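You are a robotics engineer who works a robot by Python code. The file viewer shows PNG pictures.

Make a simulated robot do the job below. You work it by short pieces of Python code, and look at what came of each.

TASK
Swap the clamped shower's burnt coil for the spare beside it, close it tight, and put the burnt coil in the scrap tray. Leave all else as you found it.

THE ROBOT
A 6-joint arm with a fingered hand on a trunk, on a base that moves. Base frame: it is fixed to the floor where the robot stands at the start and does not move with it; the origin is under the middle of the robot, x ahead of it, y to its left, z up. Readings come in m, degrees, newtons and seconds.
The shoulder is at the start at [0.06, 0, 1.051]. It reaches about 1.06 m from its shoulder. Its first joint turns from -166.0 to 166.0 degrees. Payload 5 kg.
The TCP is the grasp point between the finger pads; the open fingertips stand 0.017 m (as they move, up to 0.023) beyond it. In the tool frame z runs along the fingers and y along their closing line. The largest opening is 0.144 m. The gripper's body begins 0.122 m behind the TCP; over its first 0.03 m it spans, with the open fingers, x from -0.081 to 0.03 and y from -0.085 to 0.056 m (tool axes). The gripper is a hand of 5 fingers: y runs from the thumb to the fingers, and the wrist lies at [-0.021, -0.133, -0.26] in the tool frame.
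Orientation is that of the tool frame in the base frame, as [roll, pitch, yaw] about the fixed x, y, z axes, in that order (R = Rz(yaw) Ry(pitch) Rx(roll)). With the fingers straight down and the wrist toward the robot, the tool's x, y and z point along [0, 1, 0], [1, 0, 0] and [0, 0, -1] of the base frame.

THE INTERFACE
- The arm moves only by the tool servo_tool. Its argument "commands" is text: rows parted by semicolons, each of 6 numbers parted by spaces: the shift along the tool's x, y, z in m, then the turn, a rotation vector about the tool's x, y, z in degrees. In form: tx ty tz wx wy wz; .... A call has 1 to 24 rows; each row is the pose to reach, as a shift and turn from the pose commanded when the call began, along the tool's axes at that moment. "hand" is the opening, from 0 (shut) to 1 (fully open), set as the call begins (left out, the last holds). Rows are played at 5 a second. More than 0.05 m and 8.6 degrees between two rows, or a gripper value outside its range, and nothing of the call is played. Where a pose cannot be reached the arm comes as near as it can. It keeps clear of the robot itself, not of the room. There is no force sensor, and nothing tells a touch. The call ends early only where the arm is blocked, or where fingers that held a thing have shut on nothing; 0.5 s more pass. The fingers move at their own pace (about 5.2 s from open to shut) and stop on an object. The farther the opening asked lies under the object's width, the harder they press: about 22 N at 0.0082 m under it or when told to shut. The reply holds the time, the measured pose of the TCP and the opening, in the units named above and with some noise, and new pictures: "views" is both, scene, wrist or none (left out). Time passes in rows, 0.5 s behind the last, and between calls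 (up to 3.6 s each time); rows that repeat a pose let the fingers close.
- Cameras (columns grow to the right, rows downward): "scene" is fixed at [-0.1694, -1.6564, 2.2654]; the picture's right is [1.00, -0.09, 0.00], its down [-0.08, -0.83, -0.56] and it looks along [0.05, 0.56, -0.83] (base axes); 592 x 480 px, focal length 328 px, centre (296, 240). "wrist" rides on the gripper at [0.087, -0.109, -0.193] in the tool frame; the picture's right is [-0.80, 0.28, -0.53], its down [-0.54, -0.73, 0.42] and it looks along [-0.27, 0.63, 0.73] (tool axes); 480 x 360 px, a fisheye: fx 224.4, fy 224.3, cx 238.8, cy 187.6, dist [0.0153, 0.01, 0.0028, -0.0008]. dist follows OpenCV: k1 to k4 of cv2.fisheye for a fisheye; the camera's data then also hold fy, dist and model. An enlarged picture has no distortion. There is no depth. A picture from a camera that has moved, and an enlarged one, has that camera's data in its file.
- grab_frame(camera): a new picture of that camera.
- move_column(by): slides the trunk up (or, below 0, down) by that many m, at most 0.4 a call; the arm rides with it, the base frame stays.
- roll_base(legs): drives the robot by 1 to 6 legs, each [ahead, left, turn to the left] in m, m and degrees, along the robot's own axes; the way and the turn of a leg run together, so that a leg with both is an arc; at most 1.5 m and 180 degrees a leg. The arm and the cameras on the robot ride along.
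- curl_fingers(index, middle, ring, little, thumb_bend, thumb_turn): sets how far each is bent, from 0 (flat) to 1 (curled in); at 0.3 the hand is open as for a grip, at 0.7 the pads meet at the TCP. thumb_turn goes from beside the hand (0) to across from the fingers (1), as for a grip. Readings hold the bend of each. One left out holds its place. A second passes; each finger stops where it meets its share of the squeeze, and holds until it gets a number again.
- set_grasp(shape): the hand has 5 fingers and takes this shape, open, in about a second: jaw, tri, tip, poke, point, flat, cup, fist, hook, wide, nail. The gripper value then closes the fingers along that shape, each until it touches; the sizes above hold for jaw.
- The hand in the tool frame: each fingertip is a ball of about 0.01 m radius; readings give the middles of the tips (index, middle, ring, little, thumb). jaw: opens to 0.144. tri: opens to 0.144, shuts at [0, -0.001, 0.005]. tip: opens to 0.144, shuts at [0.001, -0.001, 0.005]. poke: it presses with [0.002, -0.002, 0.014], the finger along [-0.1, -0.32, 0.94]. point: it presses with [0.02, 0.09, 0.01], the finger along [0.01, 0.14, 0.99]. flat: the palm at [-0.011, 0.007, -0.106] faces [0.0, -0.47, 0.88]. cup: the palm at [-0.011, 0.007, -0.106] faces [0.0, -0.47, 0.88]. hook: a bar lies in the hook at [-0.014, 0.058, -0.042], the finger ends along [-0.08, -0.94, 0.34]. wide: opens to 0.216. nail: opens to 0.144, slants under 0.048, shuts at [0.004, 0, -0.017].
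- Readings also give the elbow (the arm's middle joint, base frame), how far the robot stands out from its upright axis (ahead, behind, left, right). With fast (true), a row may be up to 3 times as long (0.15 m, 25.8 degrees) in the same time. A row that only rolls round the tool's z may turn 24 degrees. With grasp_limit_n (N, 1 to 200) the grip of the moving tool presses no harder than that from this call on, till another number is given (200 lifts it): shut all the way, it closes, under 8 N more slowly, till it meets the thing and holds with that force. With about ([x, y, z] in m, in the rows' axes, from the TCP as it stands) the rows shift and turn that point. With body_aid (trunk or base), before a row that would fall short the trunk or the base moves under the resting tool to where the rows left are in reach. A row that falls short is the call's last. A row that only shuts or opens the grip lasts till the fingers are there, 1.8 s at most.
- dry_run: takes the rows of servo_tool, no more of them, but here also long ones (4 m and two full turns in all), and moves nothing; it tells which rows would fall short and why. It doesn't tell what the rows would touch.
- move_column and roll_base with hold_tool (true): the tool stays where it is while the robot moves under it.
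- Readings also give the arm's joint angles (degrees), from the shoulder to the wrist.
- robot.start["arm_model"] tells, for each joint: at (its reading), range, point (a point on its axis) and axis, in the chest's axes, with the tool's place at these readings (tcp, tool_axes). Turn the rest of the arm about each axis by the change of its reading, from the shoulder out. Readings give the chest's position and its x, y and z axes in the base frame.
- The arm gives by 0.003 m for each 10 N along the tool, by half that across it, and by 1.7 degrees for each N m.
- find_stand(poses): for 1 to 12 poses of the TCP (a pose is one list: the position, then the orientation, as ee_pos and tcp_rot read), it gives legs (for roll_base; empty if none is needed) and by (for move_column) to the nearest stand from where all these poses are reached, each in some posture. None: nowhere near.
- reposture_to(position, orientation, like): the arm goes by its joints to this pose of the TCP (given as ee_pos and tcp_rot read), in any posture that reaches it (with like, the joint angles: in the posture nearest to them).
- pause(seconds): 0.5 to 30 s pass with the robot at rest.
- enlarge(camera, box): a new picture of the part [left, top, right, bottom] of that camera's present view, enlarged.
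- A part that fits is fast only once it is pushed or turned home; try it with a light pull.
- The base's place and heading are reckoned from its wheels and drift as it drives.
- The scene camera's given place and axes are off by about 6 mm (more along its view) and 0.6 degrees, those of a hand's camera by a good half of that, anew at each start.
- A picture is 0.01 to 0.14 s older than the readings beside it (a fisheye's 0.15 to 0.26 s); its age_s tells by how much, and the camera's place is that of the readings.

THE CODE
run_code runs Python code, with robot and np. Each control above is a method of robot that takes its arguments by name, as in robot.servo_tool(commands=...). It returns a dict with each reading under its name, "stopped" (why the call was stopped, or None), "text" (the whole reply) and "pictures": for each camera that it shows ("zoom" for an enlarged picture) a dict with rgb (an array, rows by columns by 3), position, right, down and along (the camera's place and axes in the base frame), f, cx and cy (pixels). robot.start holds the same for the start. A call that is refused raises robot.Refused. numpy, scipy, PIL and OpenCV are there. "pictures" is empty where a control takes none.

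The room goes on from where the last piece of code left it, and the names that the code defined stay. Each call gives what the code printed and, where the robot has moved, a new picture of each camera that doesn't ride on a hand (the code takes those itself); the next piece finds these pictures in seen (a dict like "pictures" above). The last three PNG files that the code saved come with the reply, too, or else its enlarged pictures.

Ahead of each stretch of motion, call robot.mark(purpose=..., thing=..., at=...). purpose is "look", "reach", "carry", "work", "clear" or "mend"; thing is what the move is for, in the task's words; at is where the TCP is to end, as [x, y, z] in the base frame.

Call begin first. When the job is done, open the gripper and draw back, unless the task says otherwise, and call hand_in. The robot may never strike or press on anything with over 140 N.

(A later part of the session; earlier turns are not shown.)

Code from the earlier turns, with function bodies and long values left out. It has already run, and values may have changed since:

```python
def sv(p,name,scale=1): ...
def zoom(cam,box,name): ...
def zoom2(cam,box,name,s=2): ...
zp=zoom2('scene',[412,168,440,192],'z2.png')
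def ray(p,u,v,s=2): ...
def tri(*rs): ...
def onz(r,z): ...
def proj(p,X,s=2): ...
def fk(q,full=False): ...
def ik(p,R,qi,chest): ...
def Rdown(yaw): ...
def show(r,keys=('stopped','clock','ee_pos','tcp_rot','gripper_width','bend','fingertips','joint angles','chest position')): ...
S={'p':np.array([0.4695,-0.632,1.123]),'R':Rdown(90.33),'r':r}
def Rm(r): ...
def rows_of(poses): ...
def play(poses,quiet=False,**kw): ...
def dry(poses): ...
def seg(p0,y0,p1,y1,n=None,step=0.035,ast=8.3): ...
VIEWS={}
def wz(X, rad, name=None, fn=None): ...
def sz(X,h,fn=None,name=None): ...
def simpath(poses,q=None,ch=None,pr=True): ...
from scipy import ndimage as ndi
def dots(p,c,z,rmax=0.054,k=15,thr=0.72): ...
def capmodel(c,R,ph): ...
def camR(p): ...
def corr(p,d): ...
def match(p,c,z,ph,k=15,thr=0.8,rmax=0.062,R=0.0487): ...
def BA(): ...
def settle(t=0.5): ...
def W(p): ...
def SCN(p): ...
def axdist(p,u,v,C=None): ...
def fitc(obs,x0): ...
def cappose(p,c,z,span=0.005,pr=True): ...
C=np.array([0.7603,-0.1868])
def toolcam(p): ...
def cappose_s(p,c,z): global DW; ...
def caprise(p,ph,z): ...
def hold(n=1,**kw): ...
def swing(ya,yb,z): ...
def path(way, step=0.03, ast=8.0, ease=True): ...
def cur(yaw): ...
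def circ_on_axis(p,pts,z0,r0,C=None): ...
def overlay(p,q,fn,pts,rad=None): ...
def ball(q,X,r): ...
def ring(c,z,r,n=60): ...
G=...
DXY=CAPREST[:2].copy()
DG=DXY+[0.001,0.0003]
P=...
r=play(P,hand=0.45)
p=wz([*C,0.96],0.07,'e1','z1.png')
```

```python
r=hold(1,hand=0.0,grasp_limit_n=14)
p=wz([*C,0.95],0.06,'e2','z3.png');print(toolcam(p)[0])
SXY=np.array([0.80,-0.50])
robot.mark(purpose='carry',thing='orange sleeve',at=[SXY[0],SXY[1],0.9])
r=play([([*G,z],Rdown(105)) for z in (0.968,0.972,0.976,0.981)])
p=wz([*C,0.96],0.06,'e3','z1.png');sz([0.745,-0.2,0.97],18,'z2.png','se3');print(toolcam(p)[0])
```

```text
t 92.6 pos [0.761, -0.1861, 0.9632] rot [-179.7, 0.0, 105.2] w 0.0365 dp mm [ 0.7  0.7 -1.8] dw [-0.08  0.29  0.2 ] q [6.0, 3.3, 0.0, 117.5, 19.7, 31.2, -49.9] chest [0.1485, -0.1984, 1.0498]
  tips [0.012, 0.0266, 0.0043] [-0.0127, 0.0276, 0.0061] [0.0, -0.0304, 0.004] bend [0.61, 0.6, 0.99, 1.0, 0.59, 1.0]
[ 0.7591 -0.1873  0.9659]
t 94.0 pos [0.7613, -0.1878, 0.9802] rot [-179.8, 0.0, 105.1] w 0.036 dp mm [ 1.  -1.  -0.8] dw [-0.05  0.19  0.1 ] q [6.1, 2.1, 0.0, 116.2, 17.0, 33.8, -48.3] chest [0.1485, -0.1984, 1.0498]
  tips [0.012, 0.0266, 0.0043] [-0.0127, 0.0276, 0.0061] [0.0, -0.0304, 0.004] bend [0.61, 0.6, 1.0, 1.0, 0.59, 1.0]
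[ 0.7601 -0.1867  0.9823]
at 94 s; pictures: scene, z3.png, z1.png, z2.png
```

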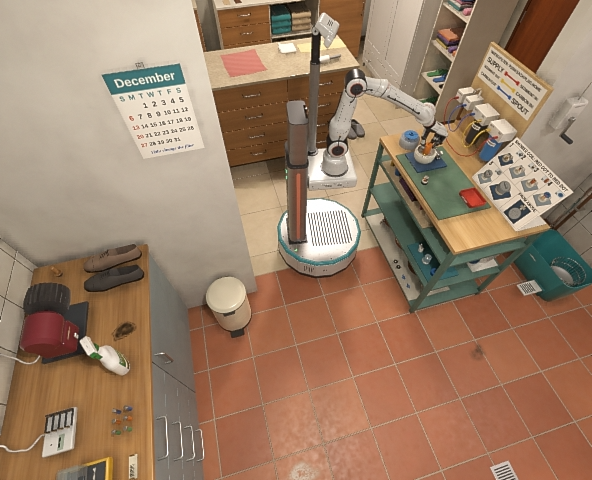

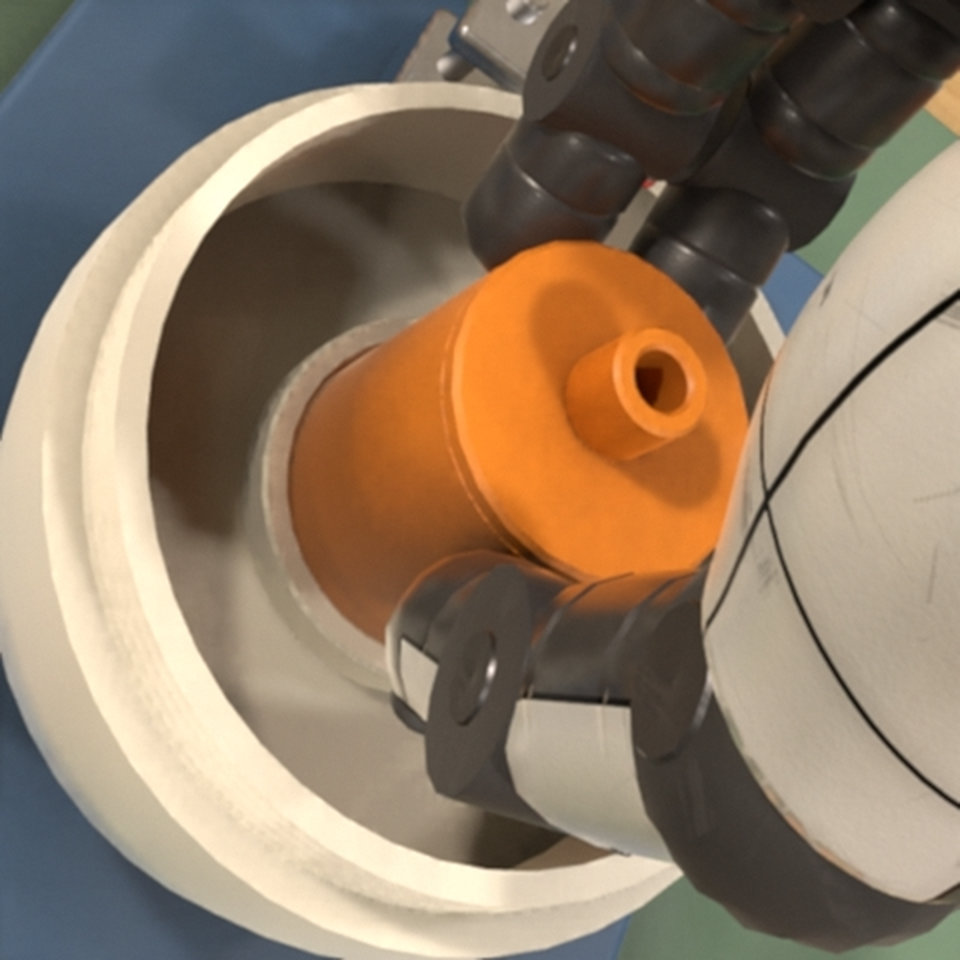

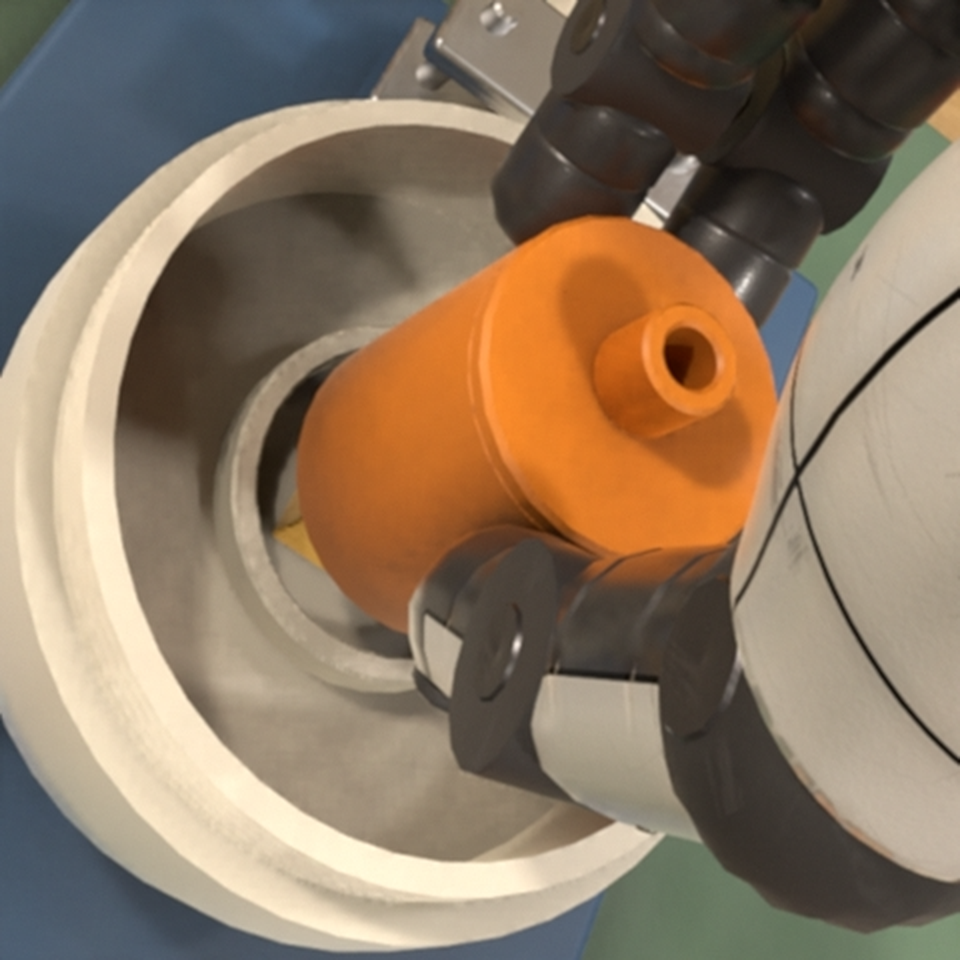

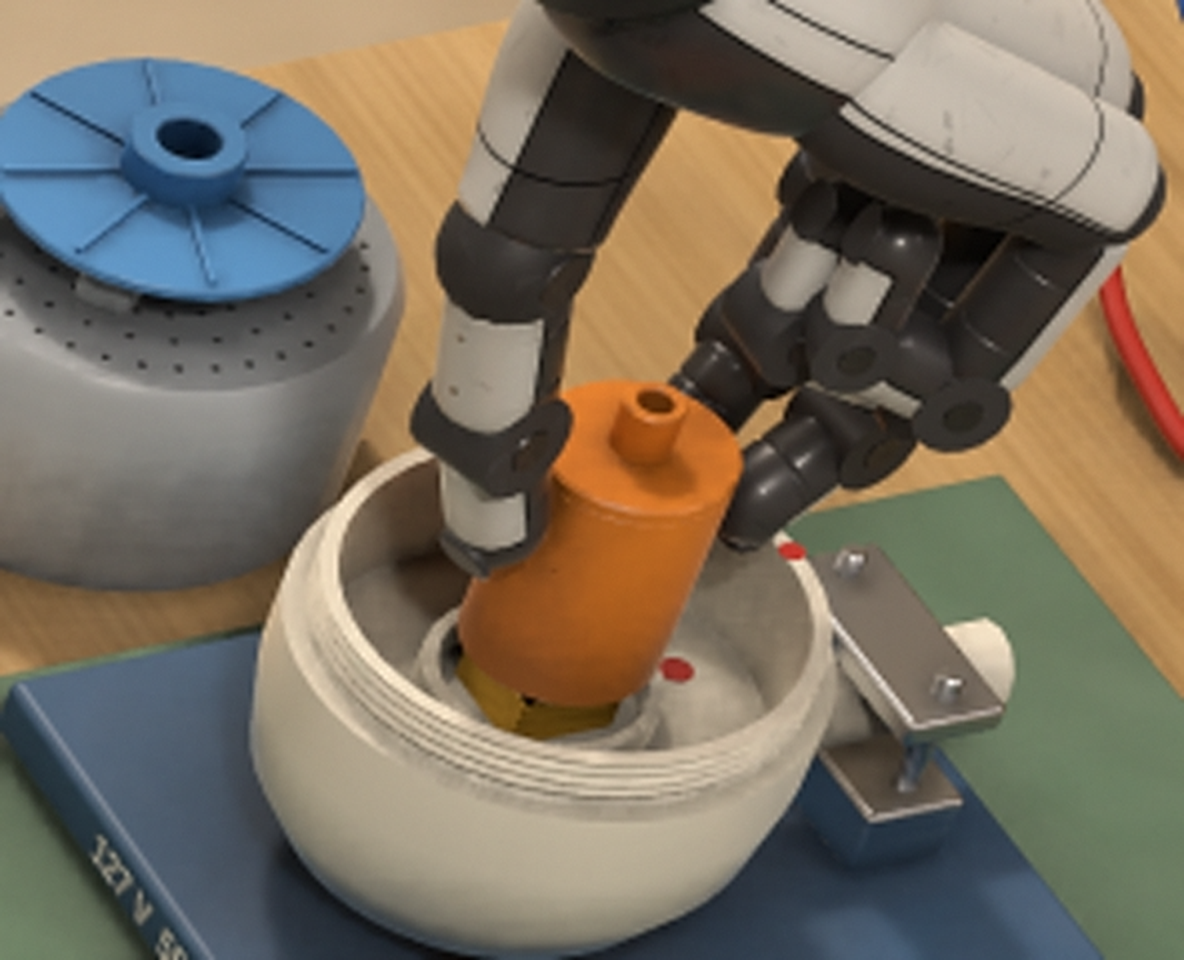

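```python
e3=W(VIEWS['e3']);se3=SCN(VIEWS['se3'])
top=tri(ray(e3,692,360),ray(se3,656,402));print('stub top',top)
print('bottom',fitc([(e3,[(298,470),(308,410),(335,367),(312,545),(350,600),(400,631)]),(se3,[(459,630),(475,670),(520,697),(580,706),(625,695),(650,672)])],[0.76,-0.187,0.933,0.0226]))
s2=W(VIEWS['s2']);s3=W(VIEWS['s3']);szp=SCN(zp)
print('holder bottom',fitc([(s2,[(205,600),(225,680),(290,740),(370,760),(450,742)]),(s3,[(331,600),(360,675),(430,735),(520,759),(600,738),(645,693)]),(szp,[(428,565),(460,615),(550,649),(615,630)])],[0.72,-0.36,0.85,0.02]))
print('spare top',fitc([(s2,[(391,470),(430,385),(490,367),(570,398),(607,485),(575,557),(500,576),(425,540)]),(s3,[(501,395),(530,340),(590,322),(680,360),(717,435),(690,490),(620,506),(535,465)])],[0.72,-0.36,0.9,0.012]))
print('flange top',fitc([(s2,[(272,550),(300,475),(295,630),(350,677),(420,692),(490,665),(535,610)]),(s3,[(396,530),(415,475),(420,605),(480,655),(550,672),(620,655),(660,600)])],[0.72,-0.36,0.87,0.016]))
print('holder top',fitc([(s2,[(233,560),(260,475),(265,660),(330,715),(410,732),(490,703),(550,620)]),(s3,[(358,540),(385,475),(385,630),(460,692),(540,712),(620,692),(672,620)])],[0.72,-0.36,0.865,0.02]))
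SXY=np.array([0.86,-0.35])
robot.mark(purpose='carry',thing='orange sleeve',at=[SXY[0],SXY[1],0.9])
P=[([*G,z],Rdown(105)) for z in (0.989,1.0,1.012,1.024)]+path([[*G,1.024,105],[0.764,-0.194,1.04,105],[0.81,-0.27,1.035,105],[*SXY,0.98,105],[*SXY,0.91,105]])
print(np.array([p for p,_ in P]).round(3))
r=play(P);settle()
p=wz([*SXY,0.89],0.06,'e4','z1.png');sz([0.845,-0.365,0.89],16,'z2.png','se4');print(toolcam(p)[0]);sz([0.745,-0.2,0.95],16,'z3.png','open3');
```

```text
stub top (array([ 0.76  , -0.1881,  1.0005]), [0.0005, 0.0005])
bottom (array([ 0.7603, -0.1868,  0.9316,  0.021 ]), np.float64(0.0010123019582529355))
holder bottom (array([ 0.7191, -0.3618,  0.854 ,  0.0194]), np.float64(0.0006154312286012799))
spare top (array([ 0.7194, -0.3615,  0.9016,  0.012 ]), np.float64(0.00046206268287976755))
flange top (array([ 0.72  , -0.3609,  0.8714,  0.0156]), np.float64(0.00022188325777010298))
holder top (array([ 0.72  , -0.361 ,  0.867 ,  0.0188]), np.float64(0.00043074368356869897))
[[ 0.76  -0.187  0.989]
 [ 0.76  -0.187  1.   ]
 [ 0.76  -0.187  1.012]
 [ 0.76  -0.187  1.024]
 [ 0.763 -0.191  1.037]
 [ 0.776 -0.215  1.039]
 [ 0.791 -0.239  1.038]
 [ 0.805 -0.263  1.036]
 [ 0.82  -0.286  1.031]
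 [ 0.834 -0.309  1.022]
 [ 0.848 -0.33   1.009]
 [ 0.858 -0.347  0.99 ]
 [ 0.86  -0.35   0.962]
 [ 0.86  -0.35   0.934]
 [ 0.86  -0.35   0.917]
 [ 0.86  -0.35   0.91 ]]
t 98.3 pos [0.8598, -0.35, 0.909] rot [-179.7, 0.0, 105.1] w 0.0361 dp mm [-0.2  0.  -1. ] dw [-0.08  0.29  0.1 ] q [21.6, 27.0, 0.0, 94.0, 28.7, 39.7, -74.5] chest [0.1484, -0.1987, 1.0507]
  tips [0.012, 0.0266, 0.0043] [-0.0127, 0.0276, 0.0061] [-0.0007, -0.0312, 0.0042] bend [0.61, 0.6, 1.0, 1.0, 0.59, 1.0]
settled [0.8598, -0.3501, 0.9091] [-179.7, 0.0, 105.1] w 0.0361 dp [-0.2 -0.1 -0.9] dw [-0.08  0.29  0.1 ]
[ 0.8585 -0.3511  0.91  ]
at 99 s; pictures: scene, z1.png, z2.png, z3.png
```

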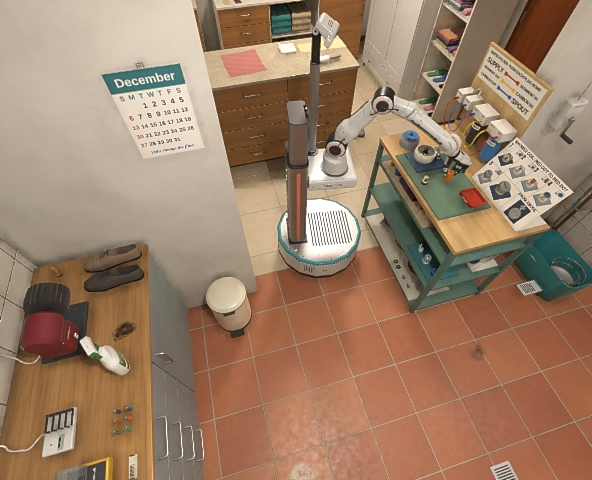

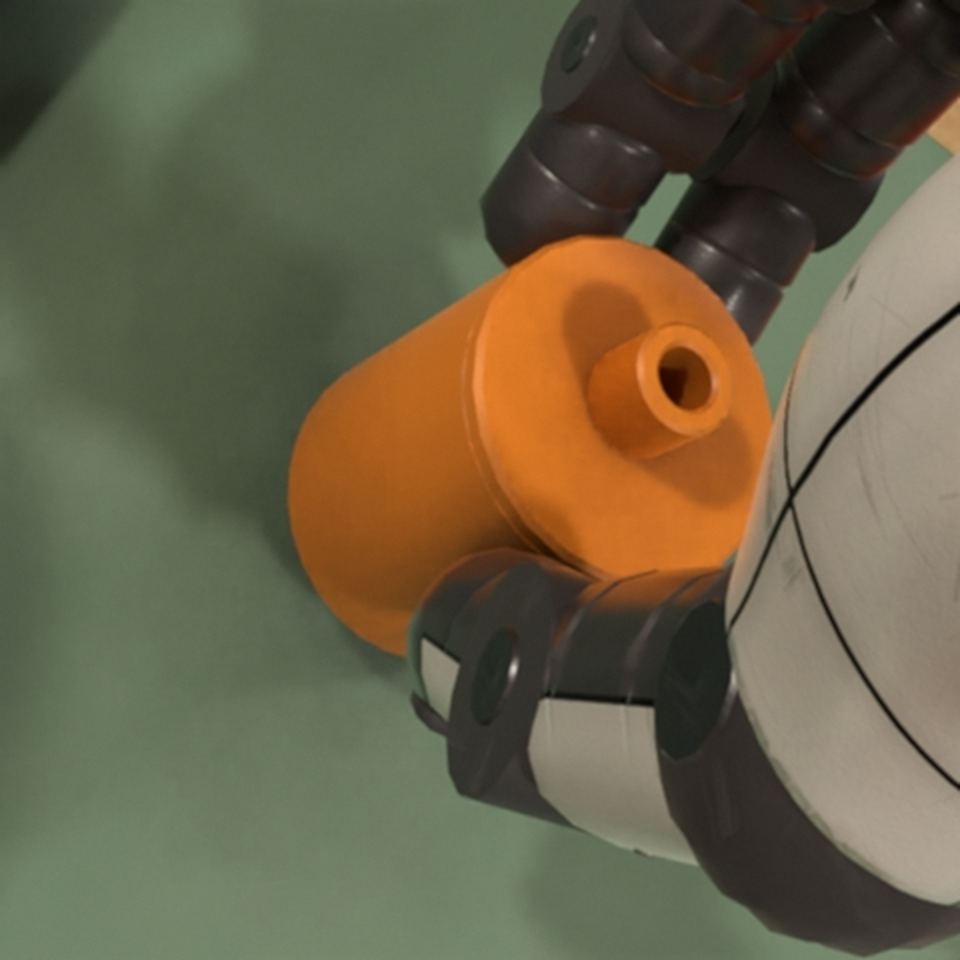

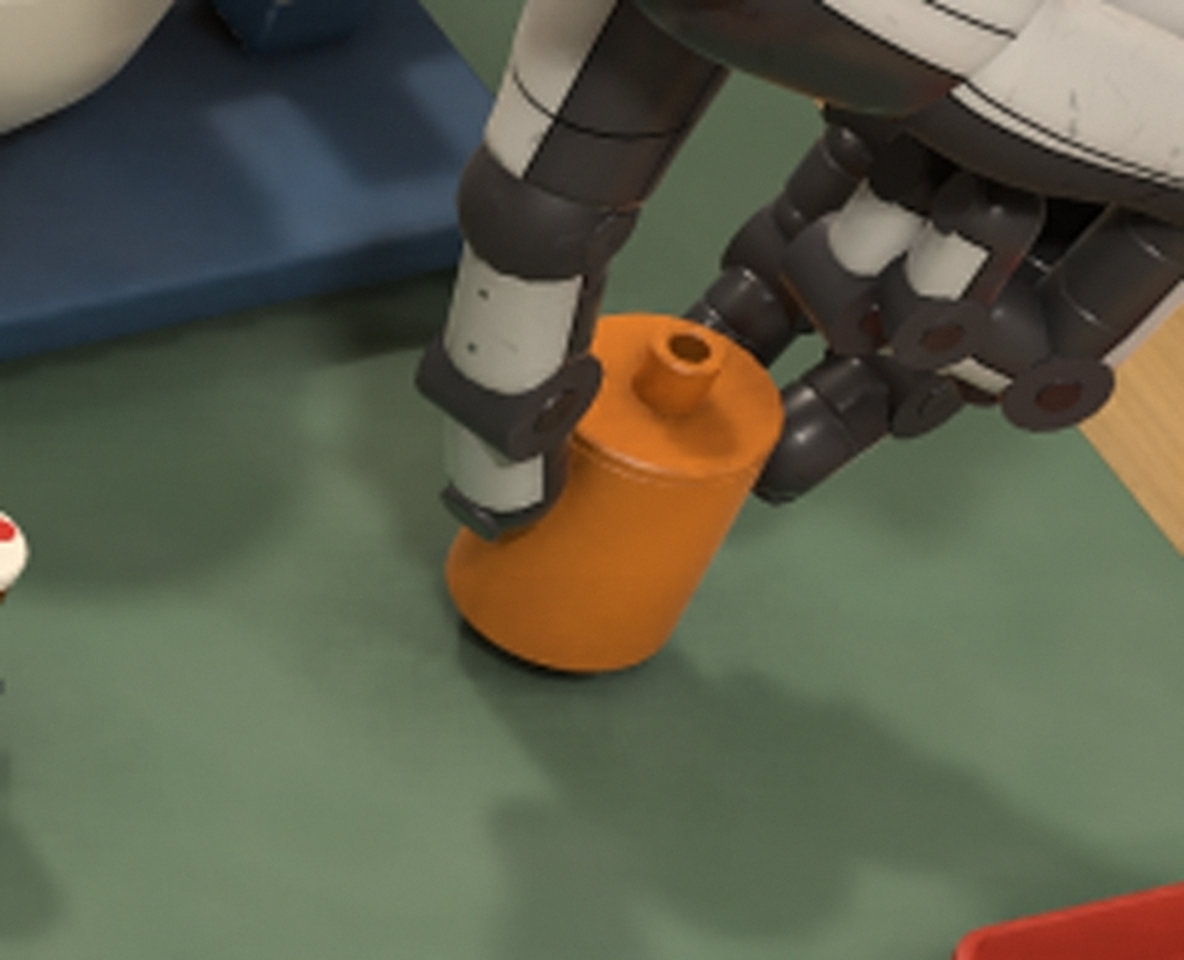

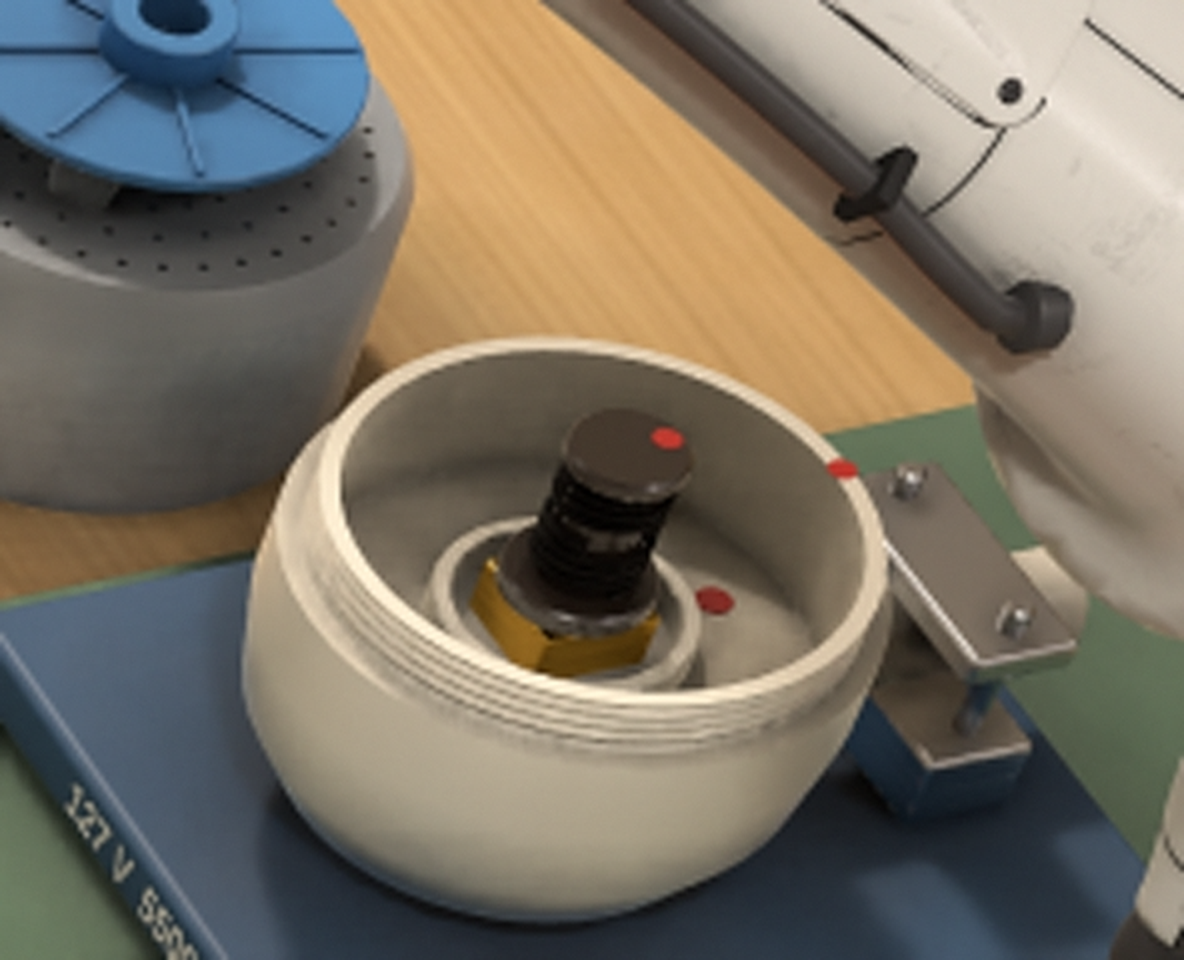

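```python
r=play([([*SXY,z],Rdown(105)) for z in (0.906,0.903,0.9008)])
p=wz([*SXY,0.885],0.06,'e5','z1.png');sz([0.845,-0.365,0.89],16,'z2.png','se5');print(toolcam(p)[0])
o3=SCN(VIEWS['open3']);print('coil top',circ_on_axis(o3,[(566,440),(590,415),(625,408),(675,425),(692,462),(665,486),(630,487),(585,472)],0.96,0.012))
```

```text
t 99.8 pos [0.8604, -0.3502, 0.8993] rot [-179.7, 0.0, 105.1] w 0.0361 dp mm [ 0.4 -0.2 -1.5] dw [-0.08  0.29  0.1 ] q [21.6, 27.6, 0.0, 94.5, 29.9, 38.7, -75.3] chest [0.1484, -0.1988, 1.0507]
  tips [0.012, 0.0266, 0.0043] [-0.0127, 0.0276, 0.0061] [-0.0007, -0.0312, 0.0042] bend [0.61, 0.6, 1.0, 1.0, 0.59, 1.0]
[ 0.8585 -0.349   0.9012]
coil top (array([0.9642, 0.0123]), np.float64(0.0006))
at 100 s; pictures: scene, z1.png, z2.png
```

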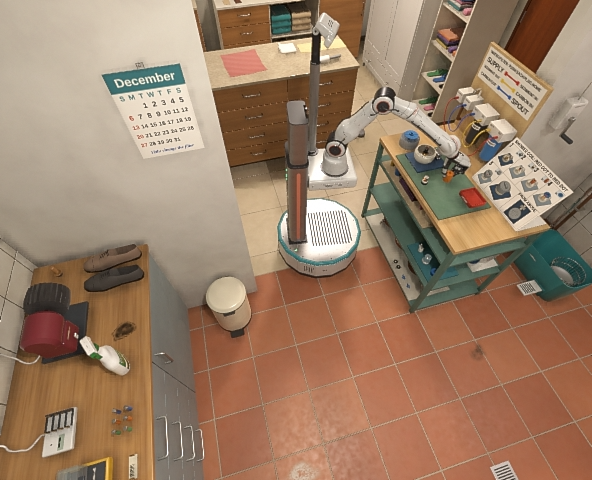

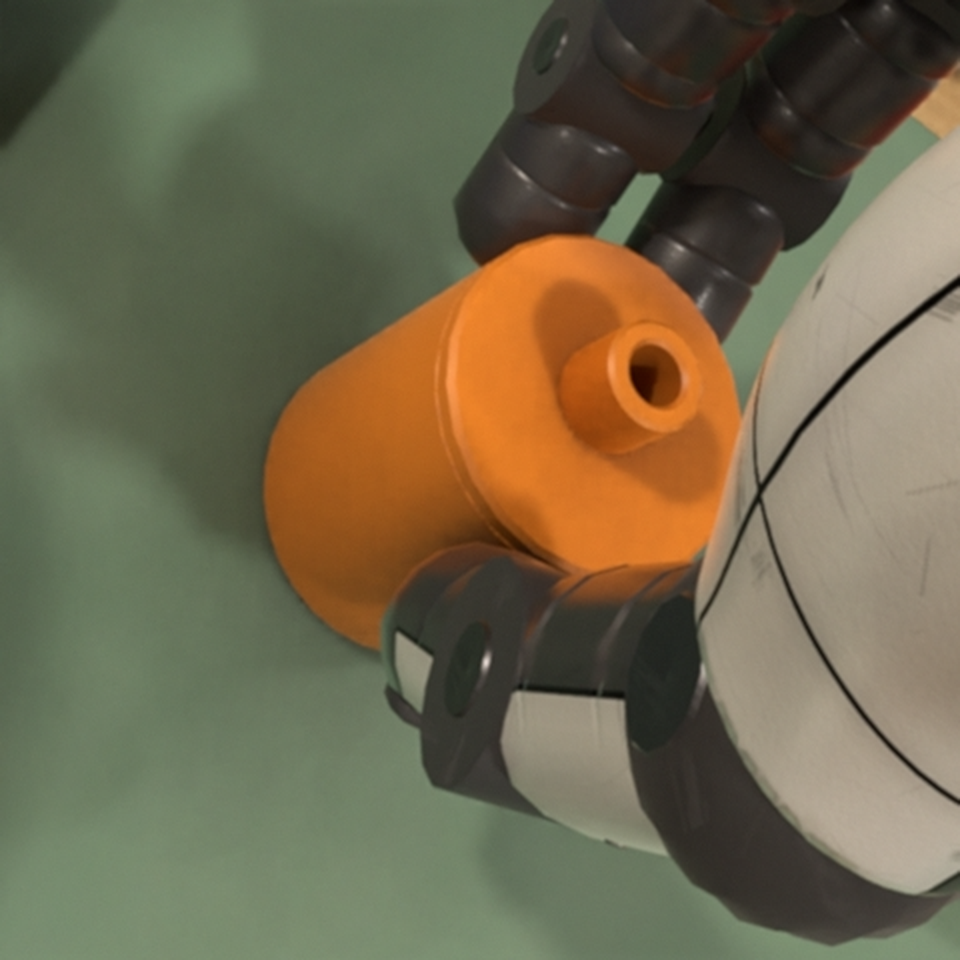

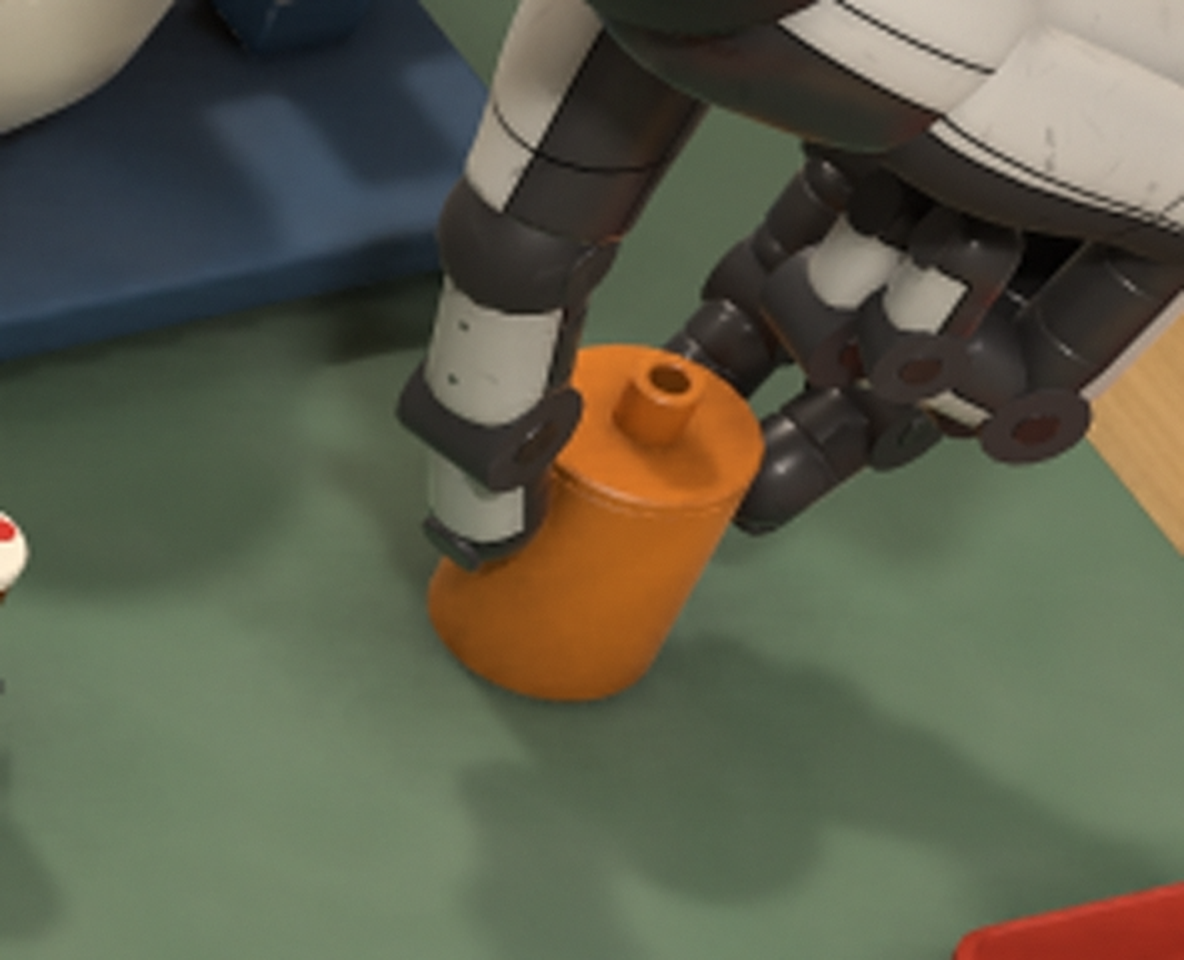

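```python
r=play([([*SXY,0.8995],Rdown(105))])
robot.mark(purpose='clear',thing='orange sleeve',at=[SXY[0],SXY[1],0.96])
r=hold(1,hand=0.45)
p=wz([*SXY,0.885],0.06,'e6');sz([0.845,-0.365,0.89],16,'z3.png','se6');print(toolcam(p)[0])
if r['gripper_width']>0.055:
    r=play([([*SXY,z],Rdown(105)) for z in (0.908,0.925,0.95)])
    robot.mark(purpose='reach',thing='burnt coil',at=[G[0],G[1],0.958])
    r=play(path([cur(105),[0.84,-0.32,0.99,105],[0.79,-0.24,1.01,105],[*G,0.992,105]]),hand=0.31)
    settle()
    p=wz([*C,0.945],0.045,'b1','z1.png');sz([0.745,-0.2,0.96],16,'z2.png','sb1');print(toolcam(p)[0])
```

```text
t 100.3 pos [0.8605, -0.3501, 0.899] rot [-179.8, 0.0, 105.1] w 0.036 dp mm [ 0.5 -0.1 -0.5] dw [-0.05  0.19  0.1 ] q [21.5, 27.6, 0.0, 94.5, 30.0, 38.6, -75.4] chest [0.1483, -0.1987, 1.0507]
  tips [0.012, 0.0266, 0.0043] [-0.0127, 0.0276, 0.0061] [-0.0007, -0.0312, 0.0042] bend [0.61, 0.6, 1.0, 1.0, 0.59, 1.0]
t 101.9 pos [0.8604, -0.3491, 0.899] rot [-179.7, 0.0, 105.1] w 0.0655 dp mm [ 0.4  0.9 -0.5] dw [-0.08  0.29  0.1 ] q [21.5, 27.6, 0.0, 94.5, 30.1, 38.6, -75.4] chest [0.1483, -0.1988, 1.0507]
  tips [0.013, 0.0411, 0.0047] [-0.0122, 0.0431, 0.0049] [0.0, -0.0437, 0.0041] bend [0.52, 0.52, 0.95, 0.96, 0.52, 1.0]
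[ 0.8592 -0.3492  0.8998]
t 103.0 pos [0.8614, -0.3486, 0.9482] rot [-179.7, 0.1, 105.1] w 0.0655 dp mm [ 1.4  1.4 -1.8] dw [-0.17  0.26  0.1 ] q [21.4, 24.5, 0.0, 91.7, 23.4, 44.0, -70.6] chest [0.1483, -0.1987, 1.0506]
  tips [0.013, 0.0411, 0.0047] [-0.0122, 0.0431, 0.0049] [0.0, -0.0437, 0.0041] bend [0.52, 0.52, 0.95, 0.96, 0.51, 1.0]
t 106.0 pos [0.7606, -0.1894, 0.992] rot [-179.7, 0.0, 105.1] w 0.0456 dp mm [ 0.3 -2.6  0. ] dw [-0.08  0.29  0.1 ] q [6.3, 1.5, 0.0, 115.2, 15.5, 35.6, -47.8] chest [0.1479, -0.1983, 1.0507]
  tips [0.0125, 0.0328, 0.006] [-0.0121, 0.0328, 0.0053] [0.0002, -0.0332, 0.0036] bend [0.58, 0.58, 0.95, 0.96, 0.57, 1.0]
settled [0.7604, -0.189, 0.9922] [-179.7, 0.0, 105.1] w 0.0456 dp [ 0.1 -2.2  0.2] dw [-0.08  0.29  0.1 ]
[ 0.7598 -0.1883  0.9935]
at 106 s; pictures: scene, z3.png, z1.png, z2.png
```

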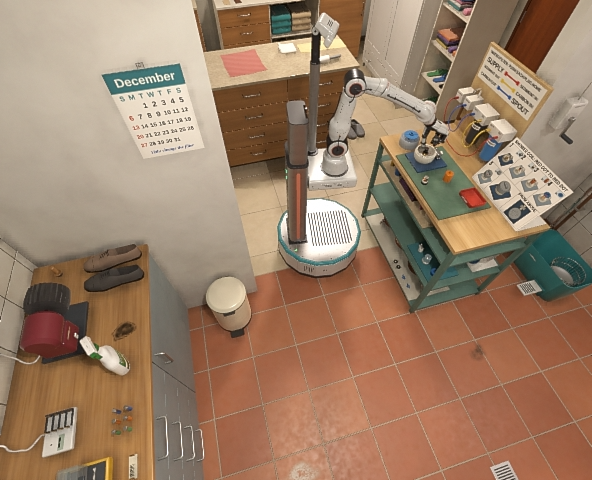

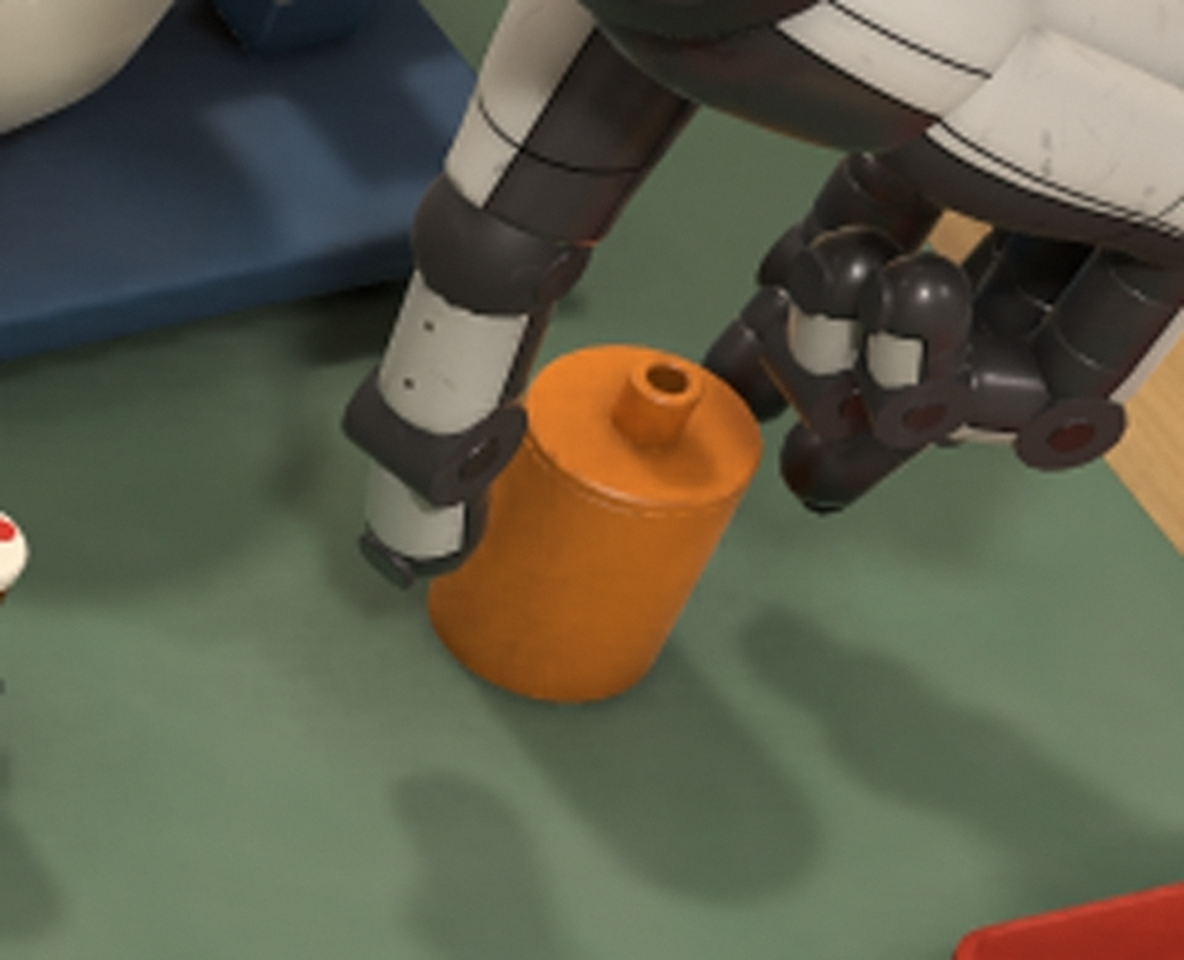

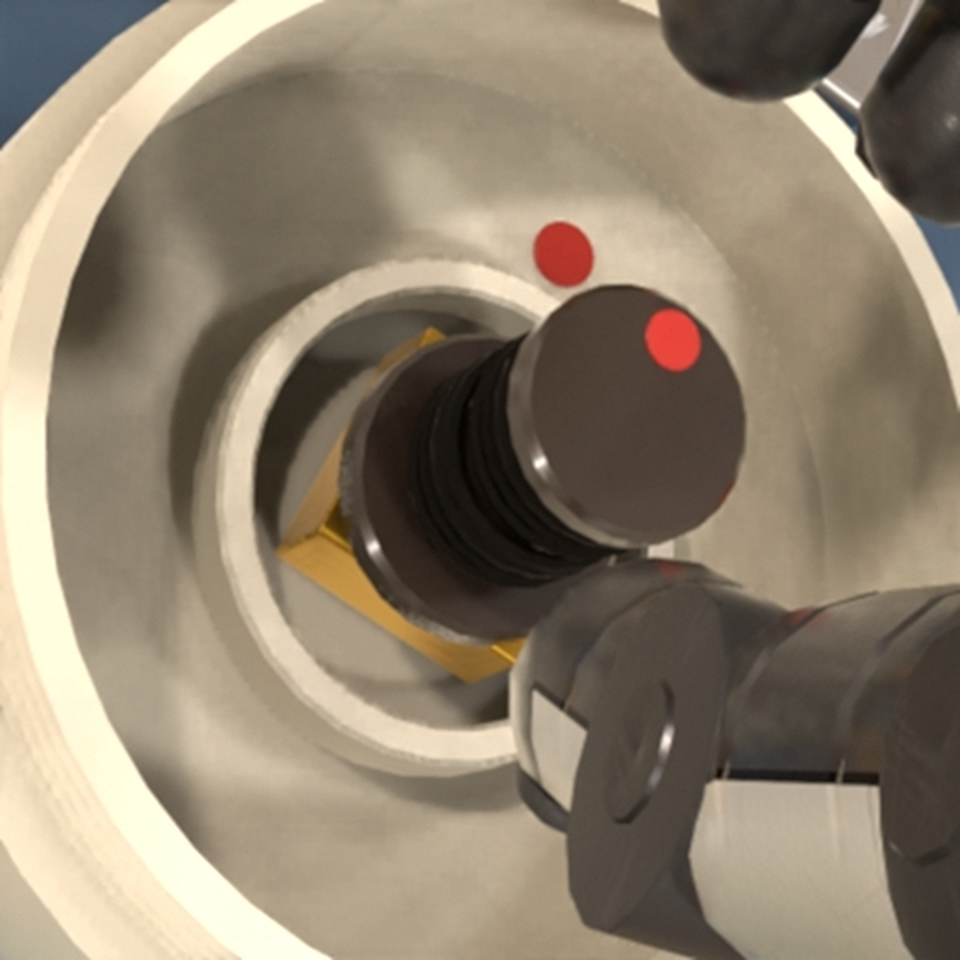

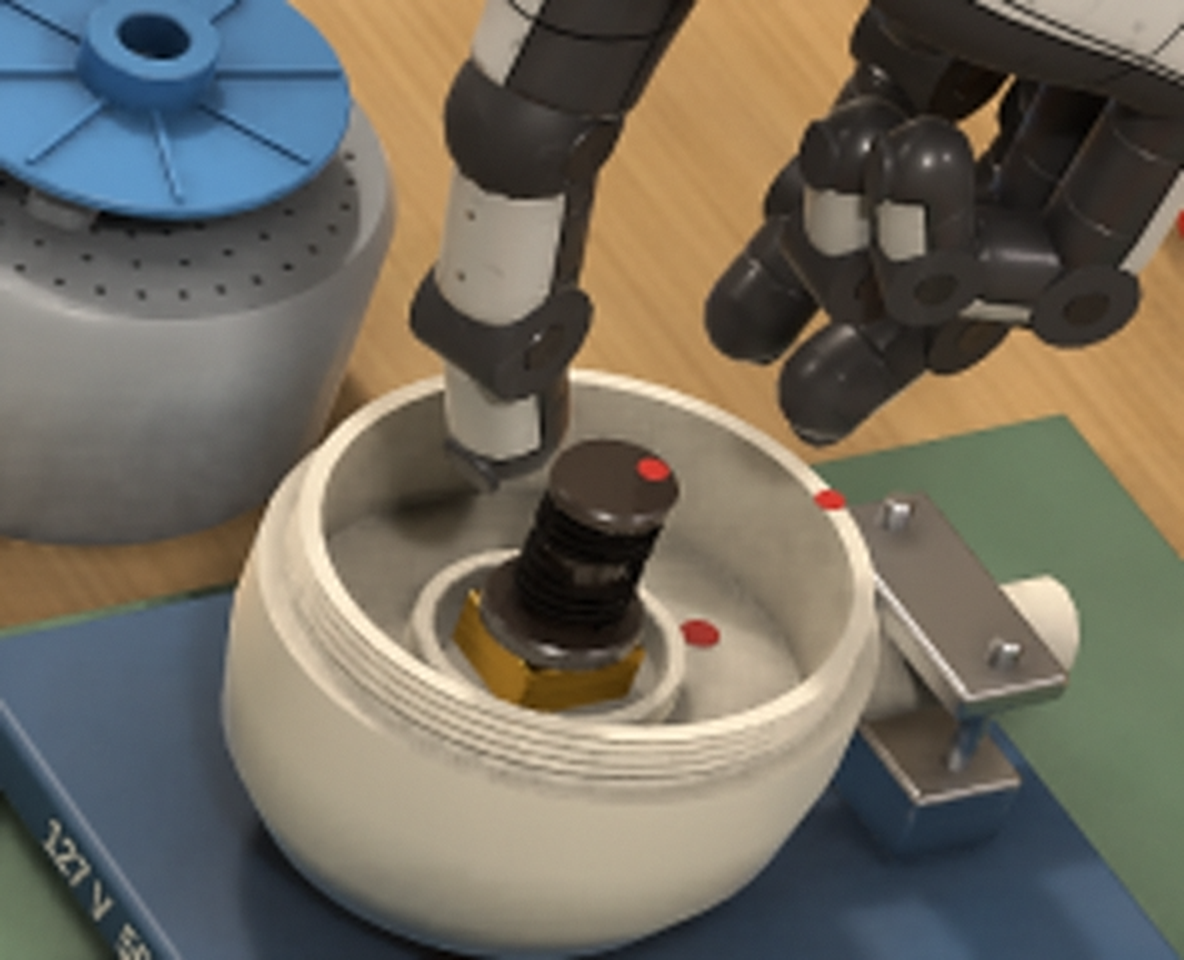

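```python
def red(p,u,v,rad=45):
    im=p['rgb'].astype(float);m=(im[...,0]-im[...,1])/(im[...,0]+im[...,1]+20)
    yy,xx=np.mgrid[:m.shape[0],:m.shape[1]];u0=(u+.5)/2-.5;v0=(v+.5)/2-.5;near=np.hypot(xx-u0,yy-v0)<rad/2
    d=im[...,0]-im[...,1];hi=np.percentile(d[near],97);lo=np.percentile(d[near],25)
    w=np.clip((d-lo)/(hi-lo)*2.5-0.75,0,1)*near
    lab,n=ndi.label(w>0);k=np.argmax(ndi.sum(w,lab,range(1,n+1)))+1;w=w*(lab==k)
    cy,cx=ndi.center_of_mass(w);return (cx+.5)*2-.5,(cy+.5)*2-.5
b1=W(VIEWS['b1']);sb1=SCN(VIEWS['sb1'])
DOTC=tri(ray(b1,*red(b1,673,340)),ray(sb1,*red(sb1,653,468,26)));DOTF=tri(ray(b1,*red(b1,563,254)),ray(sb1,*red(sb1,701,632,28)));print(DOTC,DOTF)
print('coil top',fitc([(b1,[(530,410),(550,320),(610,286),(700,315),(745,420),(722,505),(650,535),(570,500)]),(o3,[(566,440),(590,415),(625,408),(675,425),(692,462),(665,486),(630,487),(585,472)])],[0.76,-0.187,0.964,0.012]))
print('collar in',fitc([(b1,[(254,490),(280,385),(350,312),(430,291),(510,307),(275,605),(340,690),(450,730)]),(sb1,[(433,615),(450,585),(500,566),(445,650),(670,660),(655,625),(655,690),(610,708)])],[0.76,-0.187,0.924,0.023]))
print('block corner top',tri(ray(b1,320,531),ray(sb1,477,589)),tri(ray(b1,492,649),ray(sb1,533,671)),'bot',tri(ray(b1,278,553),ray(sb1,455,633)))
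G2=G+[-0.0003,0.0004]
r=play([([*G2,z],Rdown(105)) for z in (0.982,0.97,0.962,0.958)],hand=0.28)
r=hold(1,hand=0.0,grasp_limit_n=200)
settle();print(S['r']['fingertips'])
p=wz([*C,0.945],0.05,'b2','z1.png');sz([0.745,-0.2,0.96],16,'z2.png','sb2');print(toolcam(p)[0])
```

```text
(array([ 0.7673, -0.1863,  0.965 ]), [0.0005, 0.0005]) (array([ 0.7948, -0.1815,  0.9171]), [0.0004, 0.0004])
coil top (array([ 0.7597, -0.1879,  0.9644,  0.0121]), np.float64(0.0012143905108142825))
collar in (array([ 0.7595, -0.1876,  0.9241,  0.0228]), np.float64(0.0010833687932462095))
block corner top (array([ 0.7453, -0.1776,  0.929 ]), [0.0002, 0.0002]) (array([ 0.7502, -0.2   ,  0.9267]), [0.0003, 0.0003]) bot (array([ 0.7449, -0.1775,  0.9178]), [0.0003, 0.0003])
t 107.6 pos [0.7594, -0.1869, 0.9563] rot [-179.7, 0.0, 105.1] w 0.0395 dp mm [-0.6 -0.5 -1.7] dw [-0.08  0.29  0.1 ] q [6.1, 3.6, 0.0, 118.2, 20.9, 30.2, -50.7] chest [0.1483, -0.1991, 1.0506]
  tips [0.0126, 0.0301, 0.0055] [-0.0119, 0.0299, 0.005] [0.0, -0.0316, 0.0044] bend [0.59, 0.59, 0.95, 0.96, 0.59, 1.0]
t 109.3 pos [0.7595, -0.1864, 0.9562] rot [-179.8, 0.0, 105.1] w 0.0146 dp mm [-0.5 -0.  -1.8] dw [-0.05  0.19  0.1 ] q [6.0, 3.6, 0.0, 118.3, 21.1, 30.1, -50.8] chest [0.1483, -0.199, 1.0506]
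  tips [0.0124, 0.0141, 0.0062] [-0.0126, 0.0164, 0.0049] [-0.0004, -0.0188, 0.0042] bend [0.68, 0.66, 0.98, 0.99, 0.65, 1.0]
settled [0.7597, -0.1864, 0.9565] [-179.8, 0.0, 105.1] w 0.013 dp [-0.3 -0.  -1.5] dw [-0.05  0.19  0.1 ]
[[0.0124, 0.0141, 0.0062], [-0.0126, 0.0164, 0.0049], [-0.0351, -0.0078, -0.0908], [-0.0517, -0.0075, -0.0984], [-0.0004, -0.0188, 0.0042]]
[ 0.7571 -0.1853  0.9578]
at 110 s; pictures: scene, z1.png, z2.png
```

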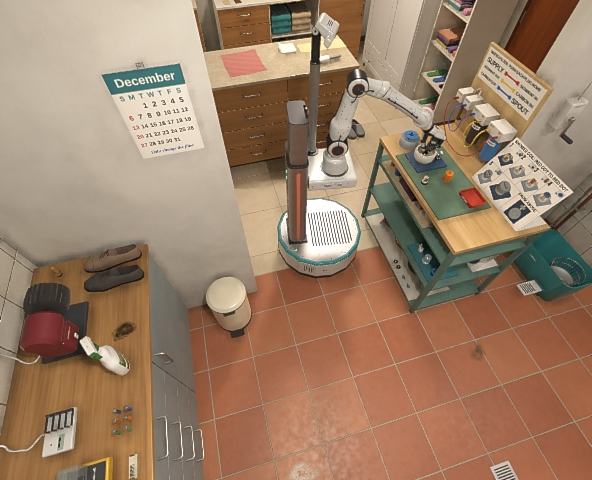

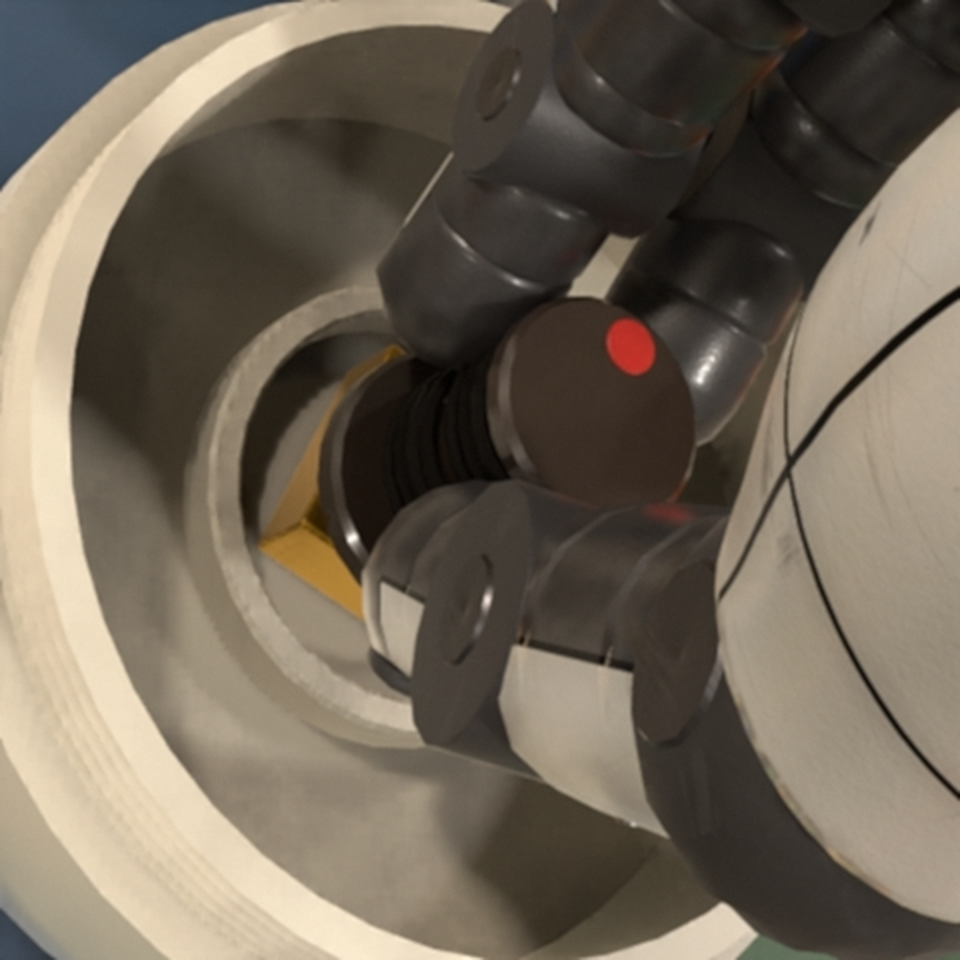

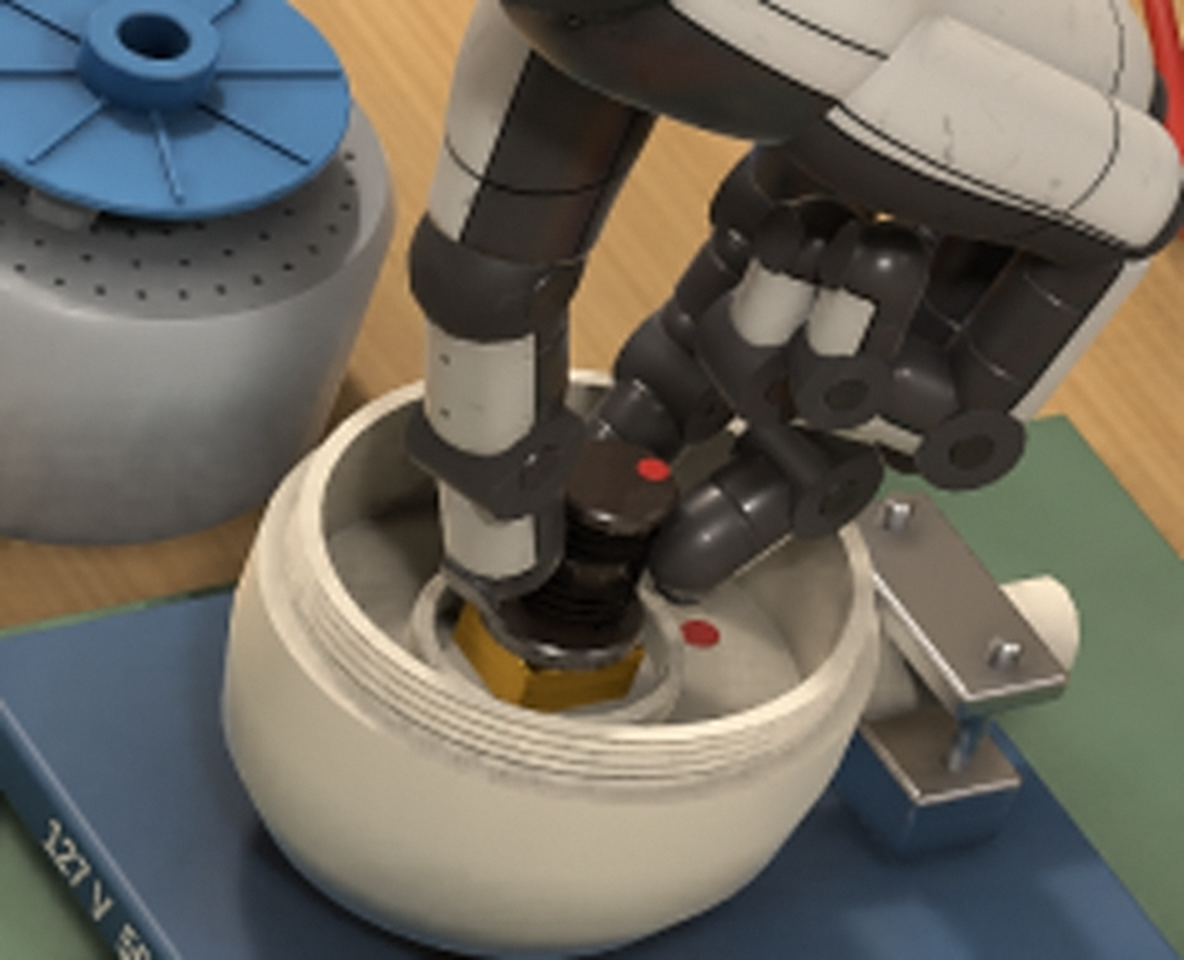

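```python
robot.mark(purpose='work',thing='burnt coil',at=[G2[0],G2[1],0.974])
r=play([([*G2,z],Rdown(105)) for z in (0.961,0.964,0.967,0.970,0.974)])
p=wz([*C,0.945],0.05,'b3','z1.png');sz([0.745,-0.2,0.96],16,'z2.png','sb3');print(toolcam(p)[0])
```

```text
t 111.2 pos [0.7603, -0.1851, 0.9725] rot [-179.8, 0.1, 105.1] w 0.0129 dp mm [ 0.3  1.3 -1.5] dw [-0.15  0.17  0.1 ] q [6.0, 2.6, 0.0, 116.8, 18.1, 32.5, -48.8] chest [0.1482, -0.1991, 1.0506]
  tips [0.0121, 0.0128, 0.0062] [-0.0126, 0.0164, 0.0049] [-0.0004, -0.0188, 0.0042] bend [0.68, 0.66, 1.0, 1.0, 0.65, 1.0]
[ 0.7589 -0.1855  0.974 ]
at 111 s; pictures: scene, z1.png, z2.png
```

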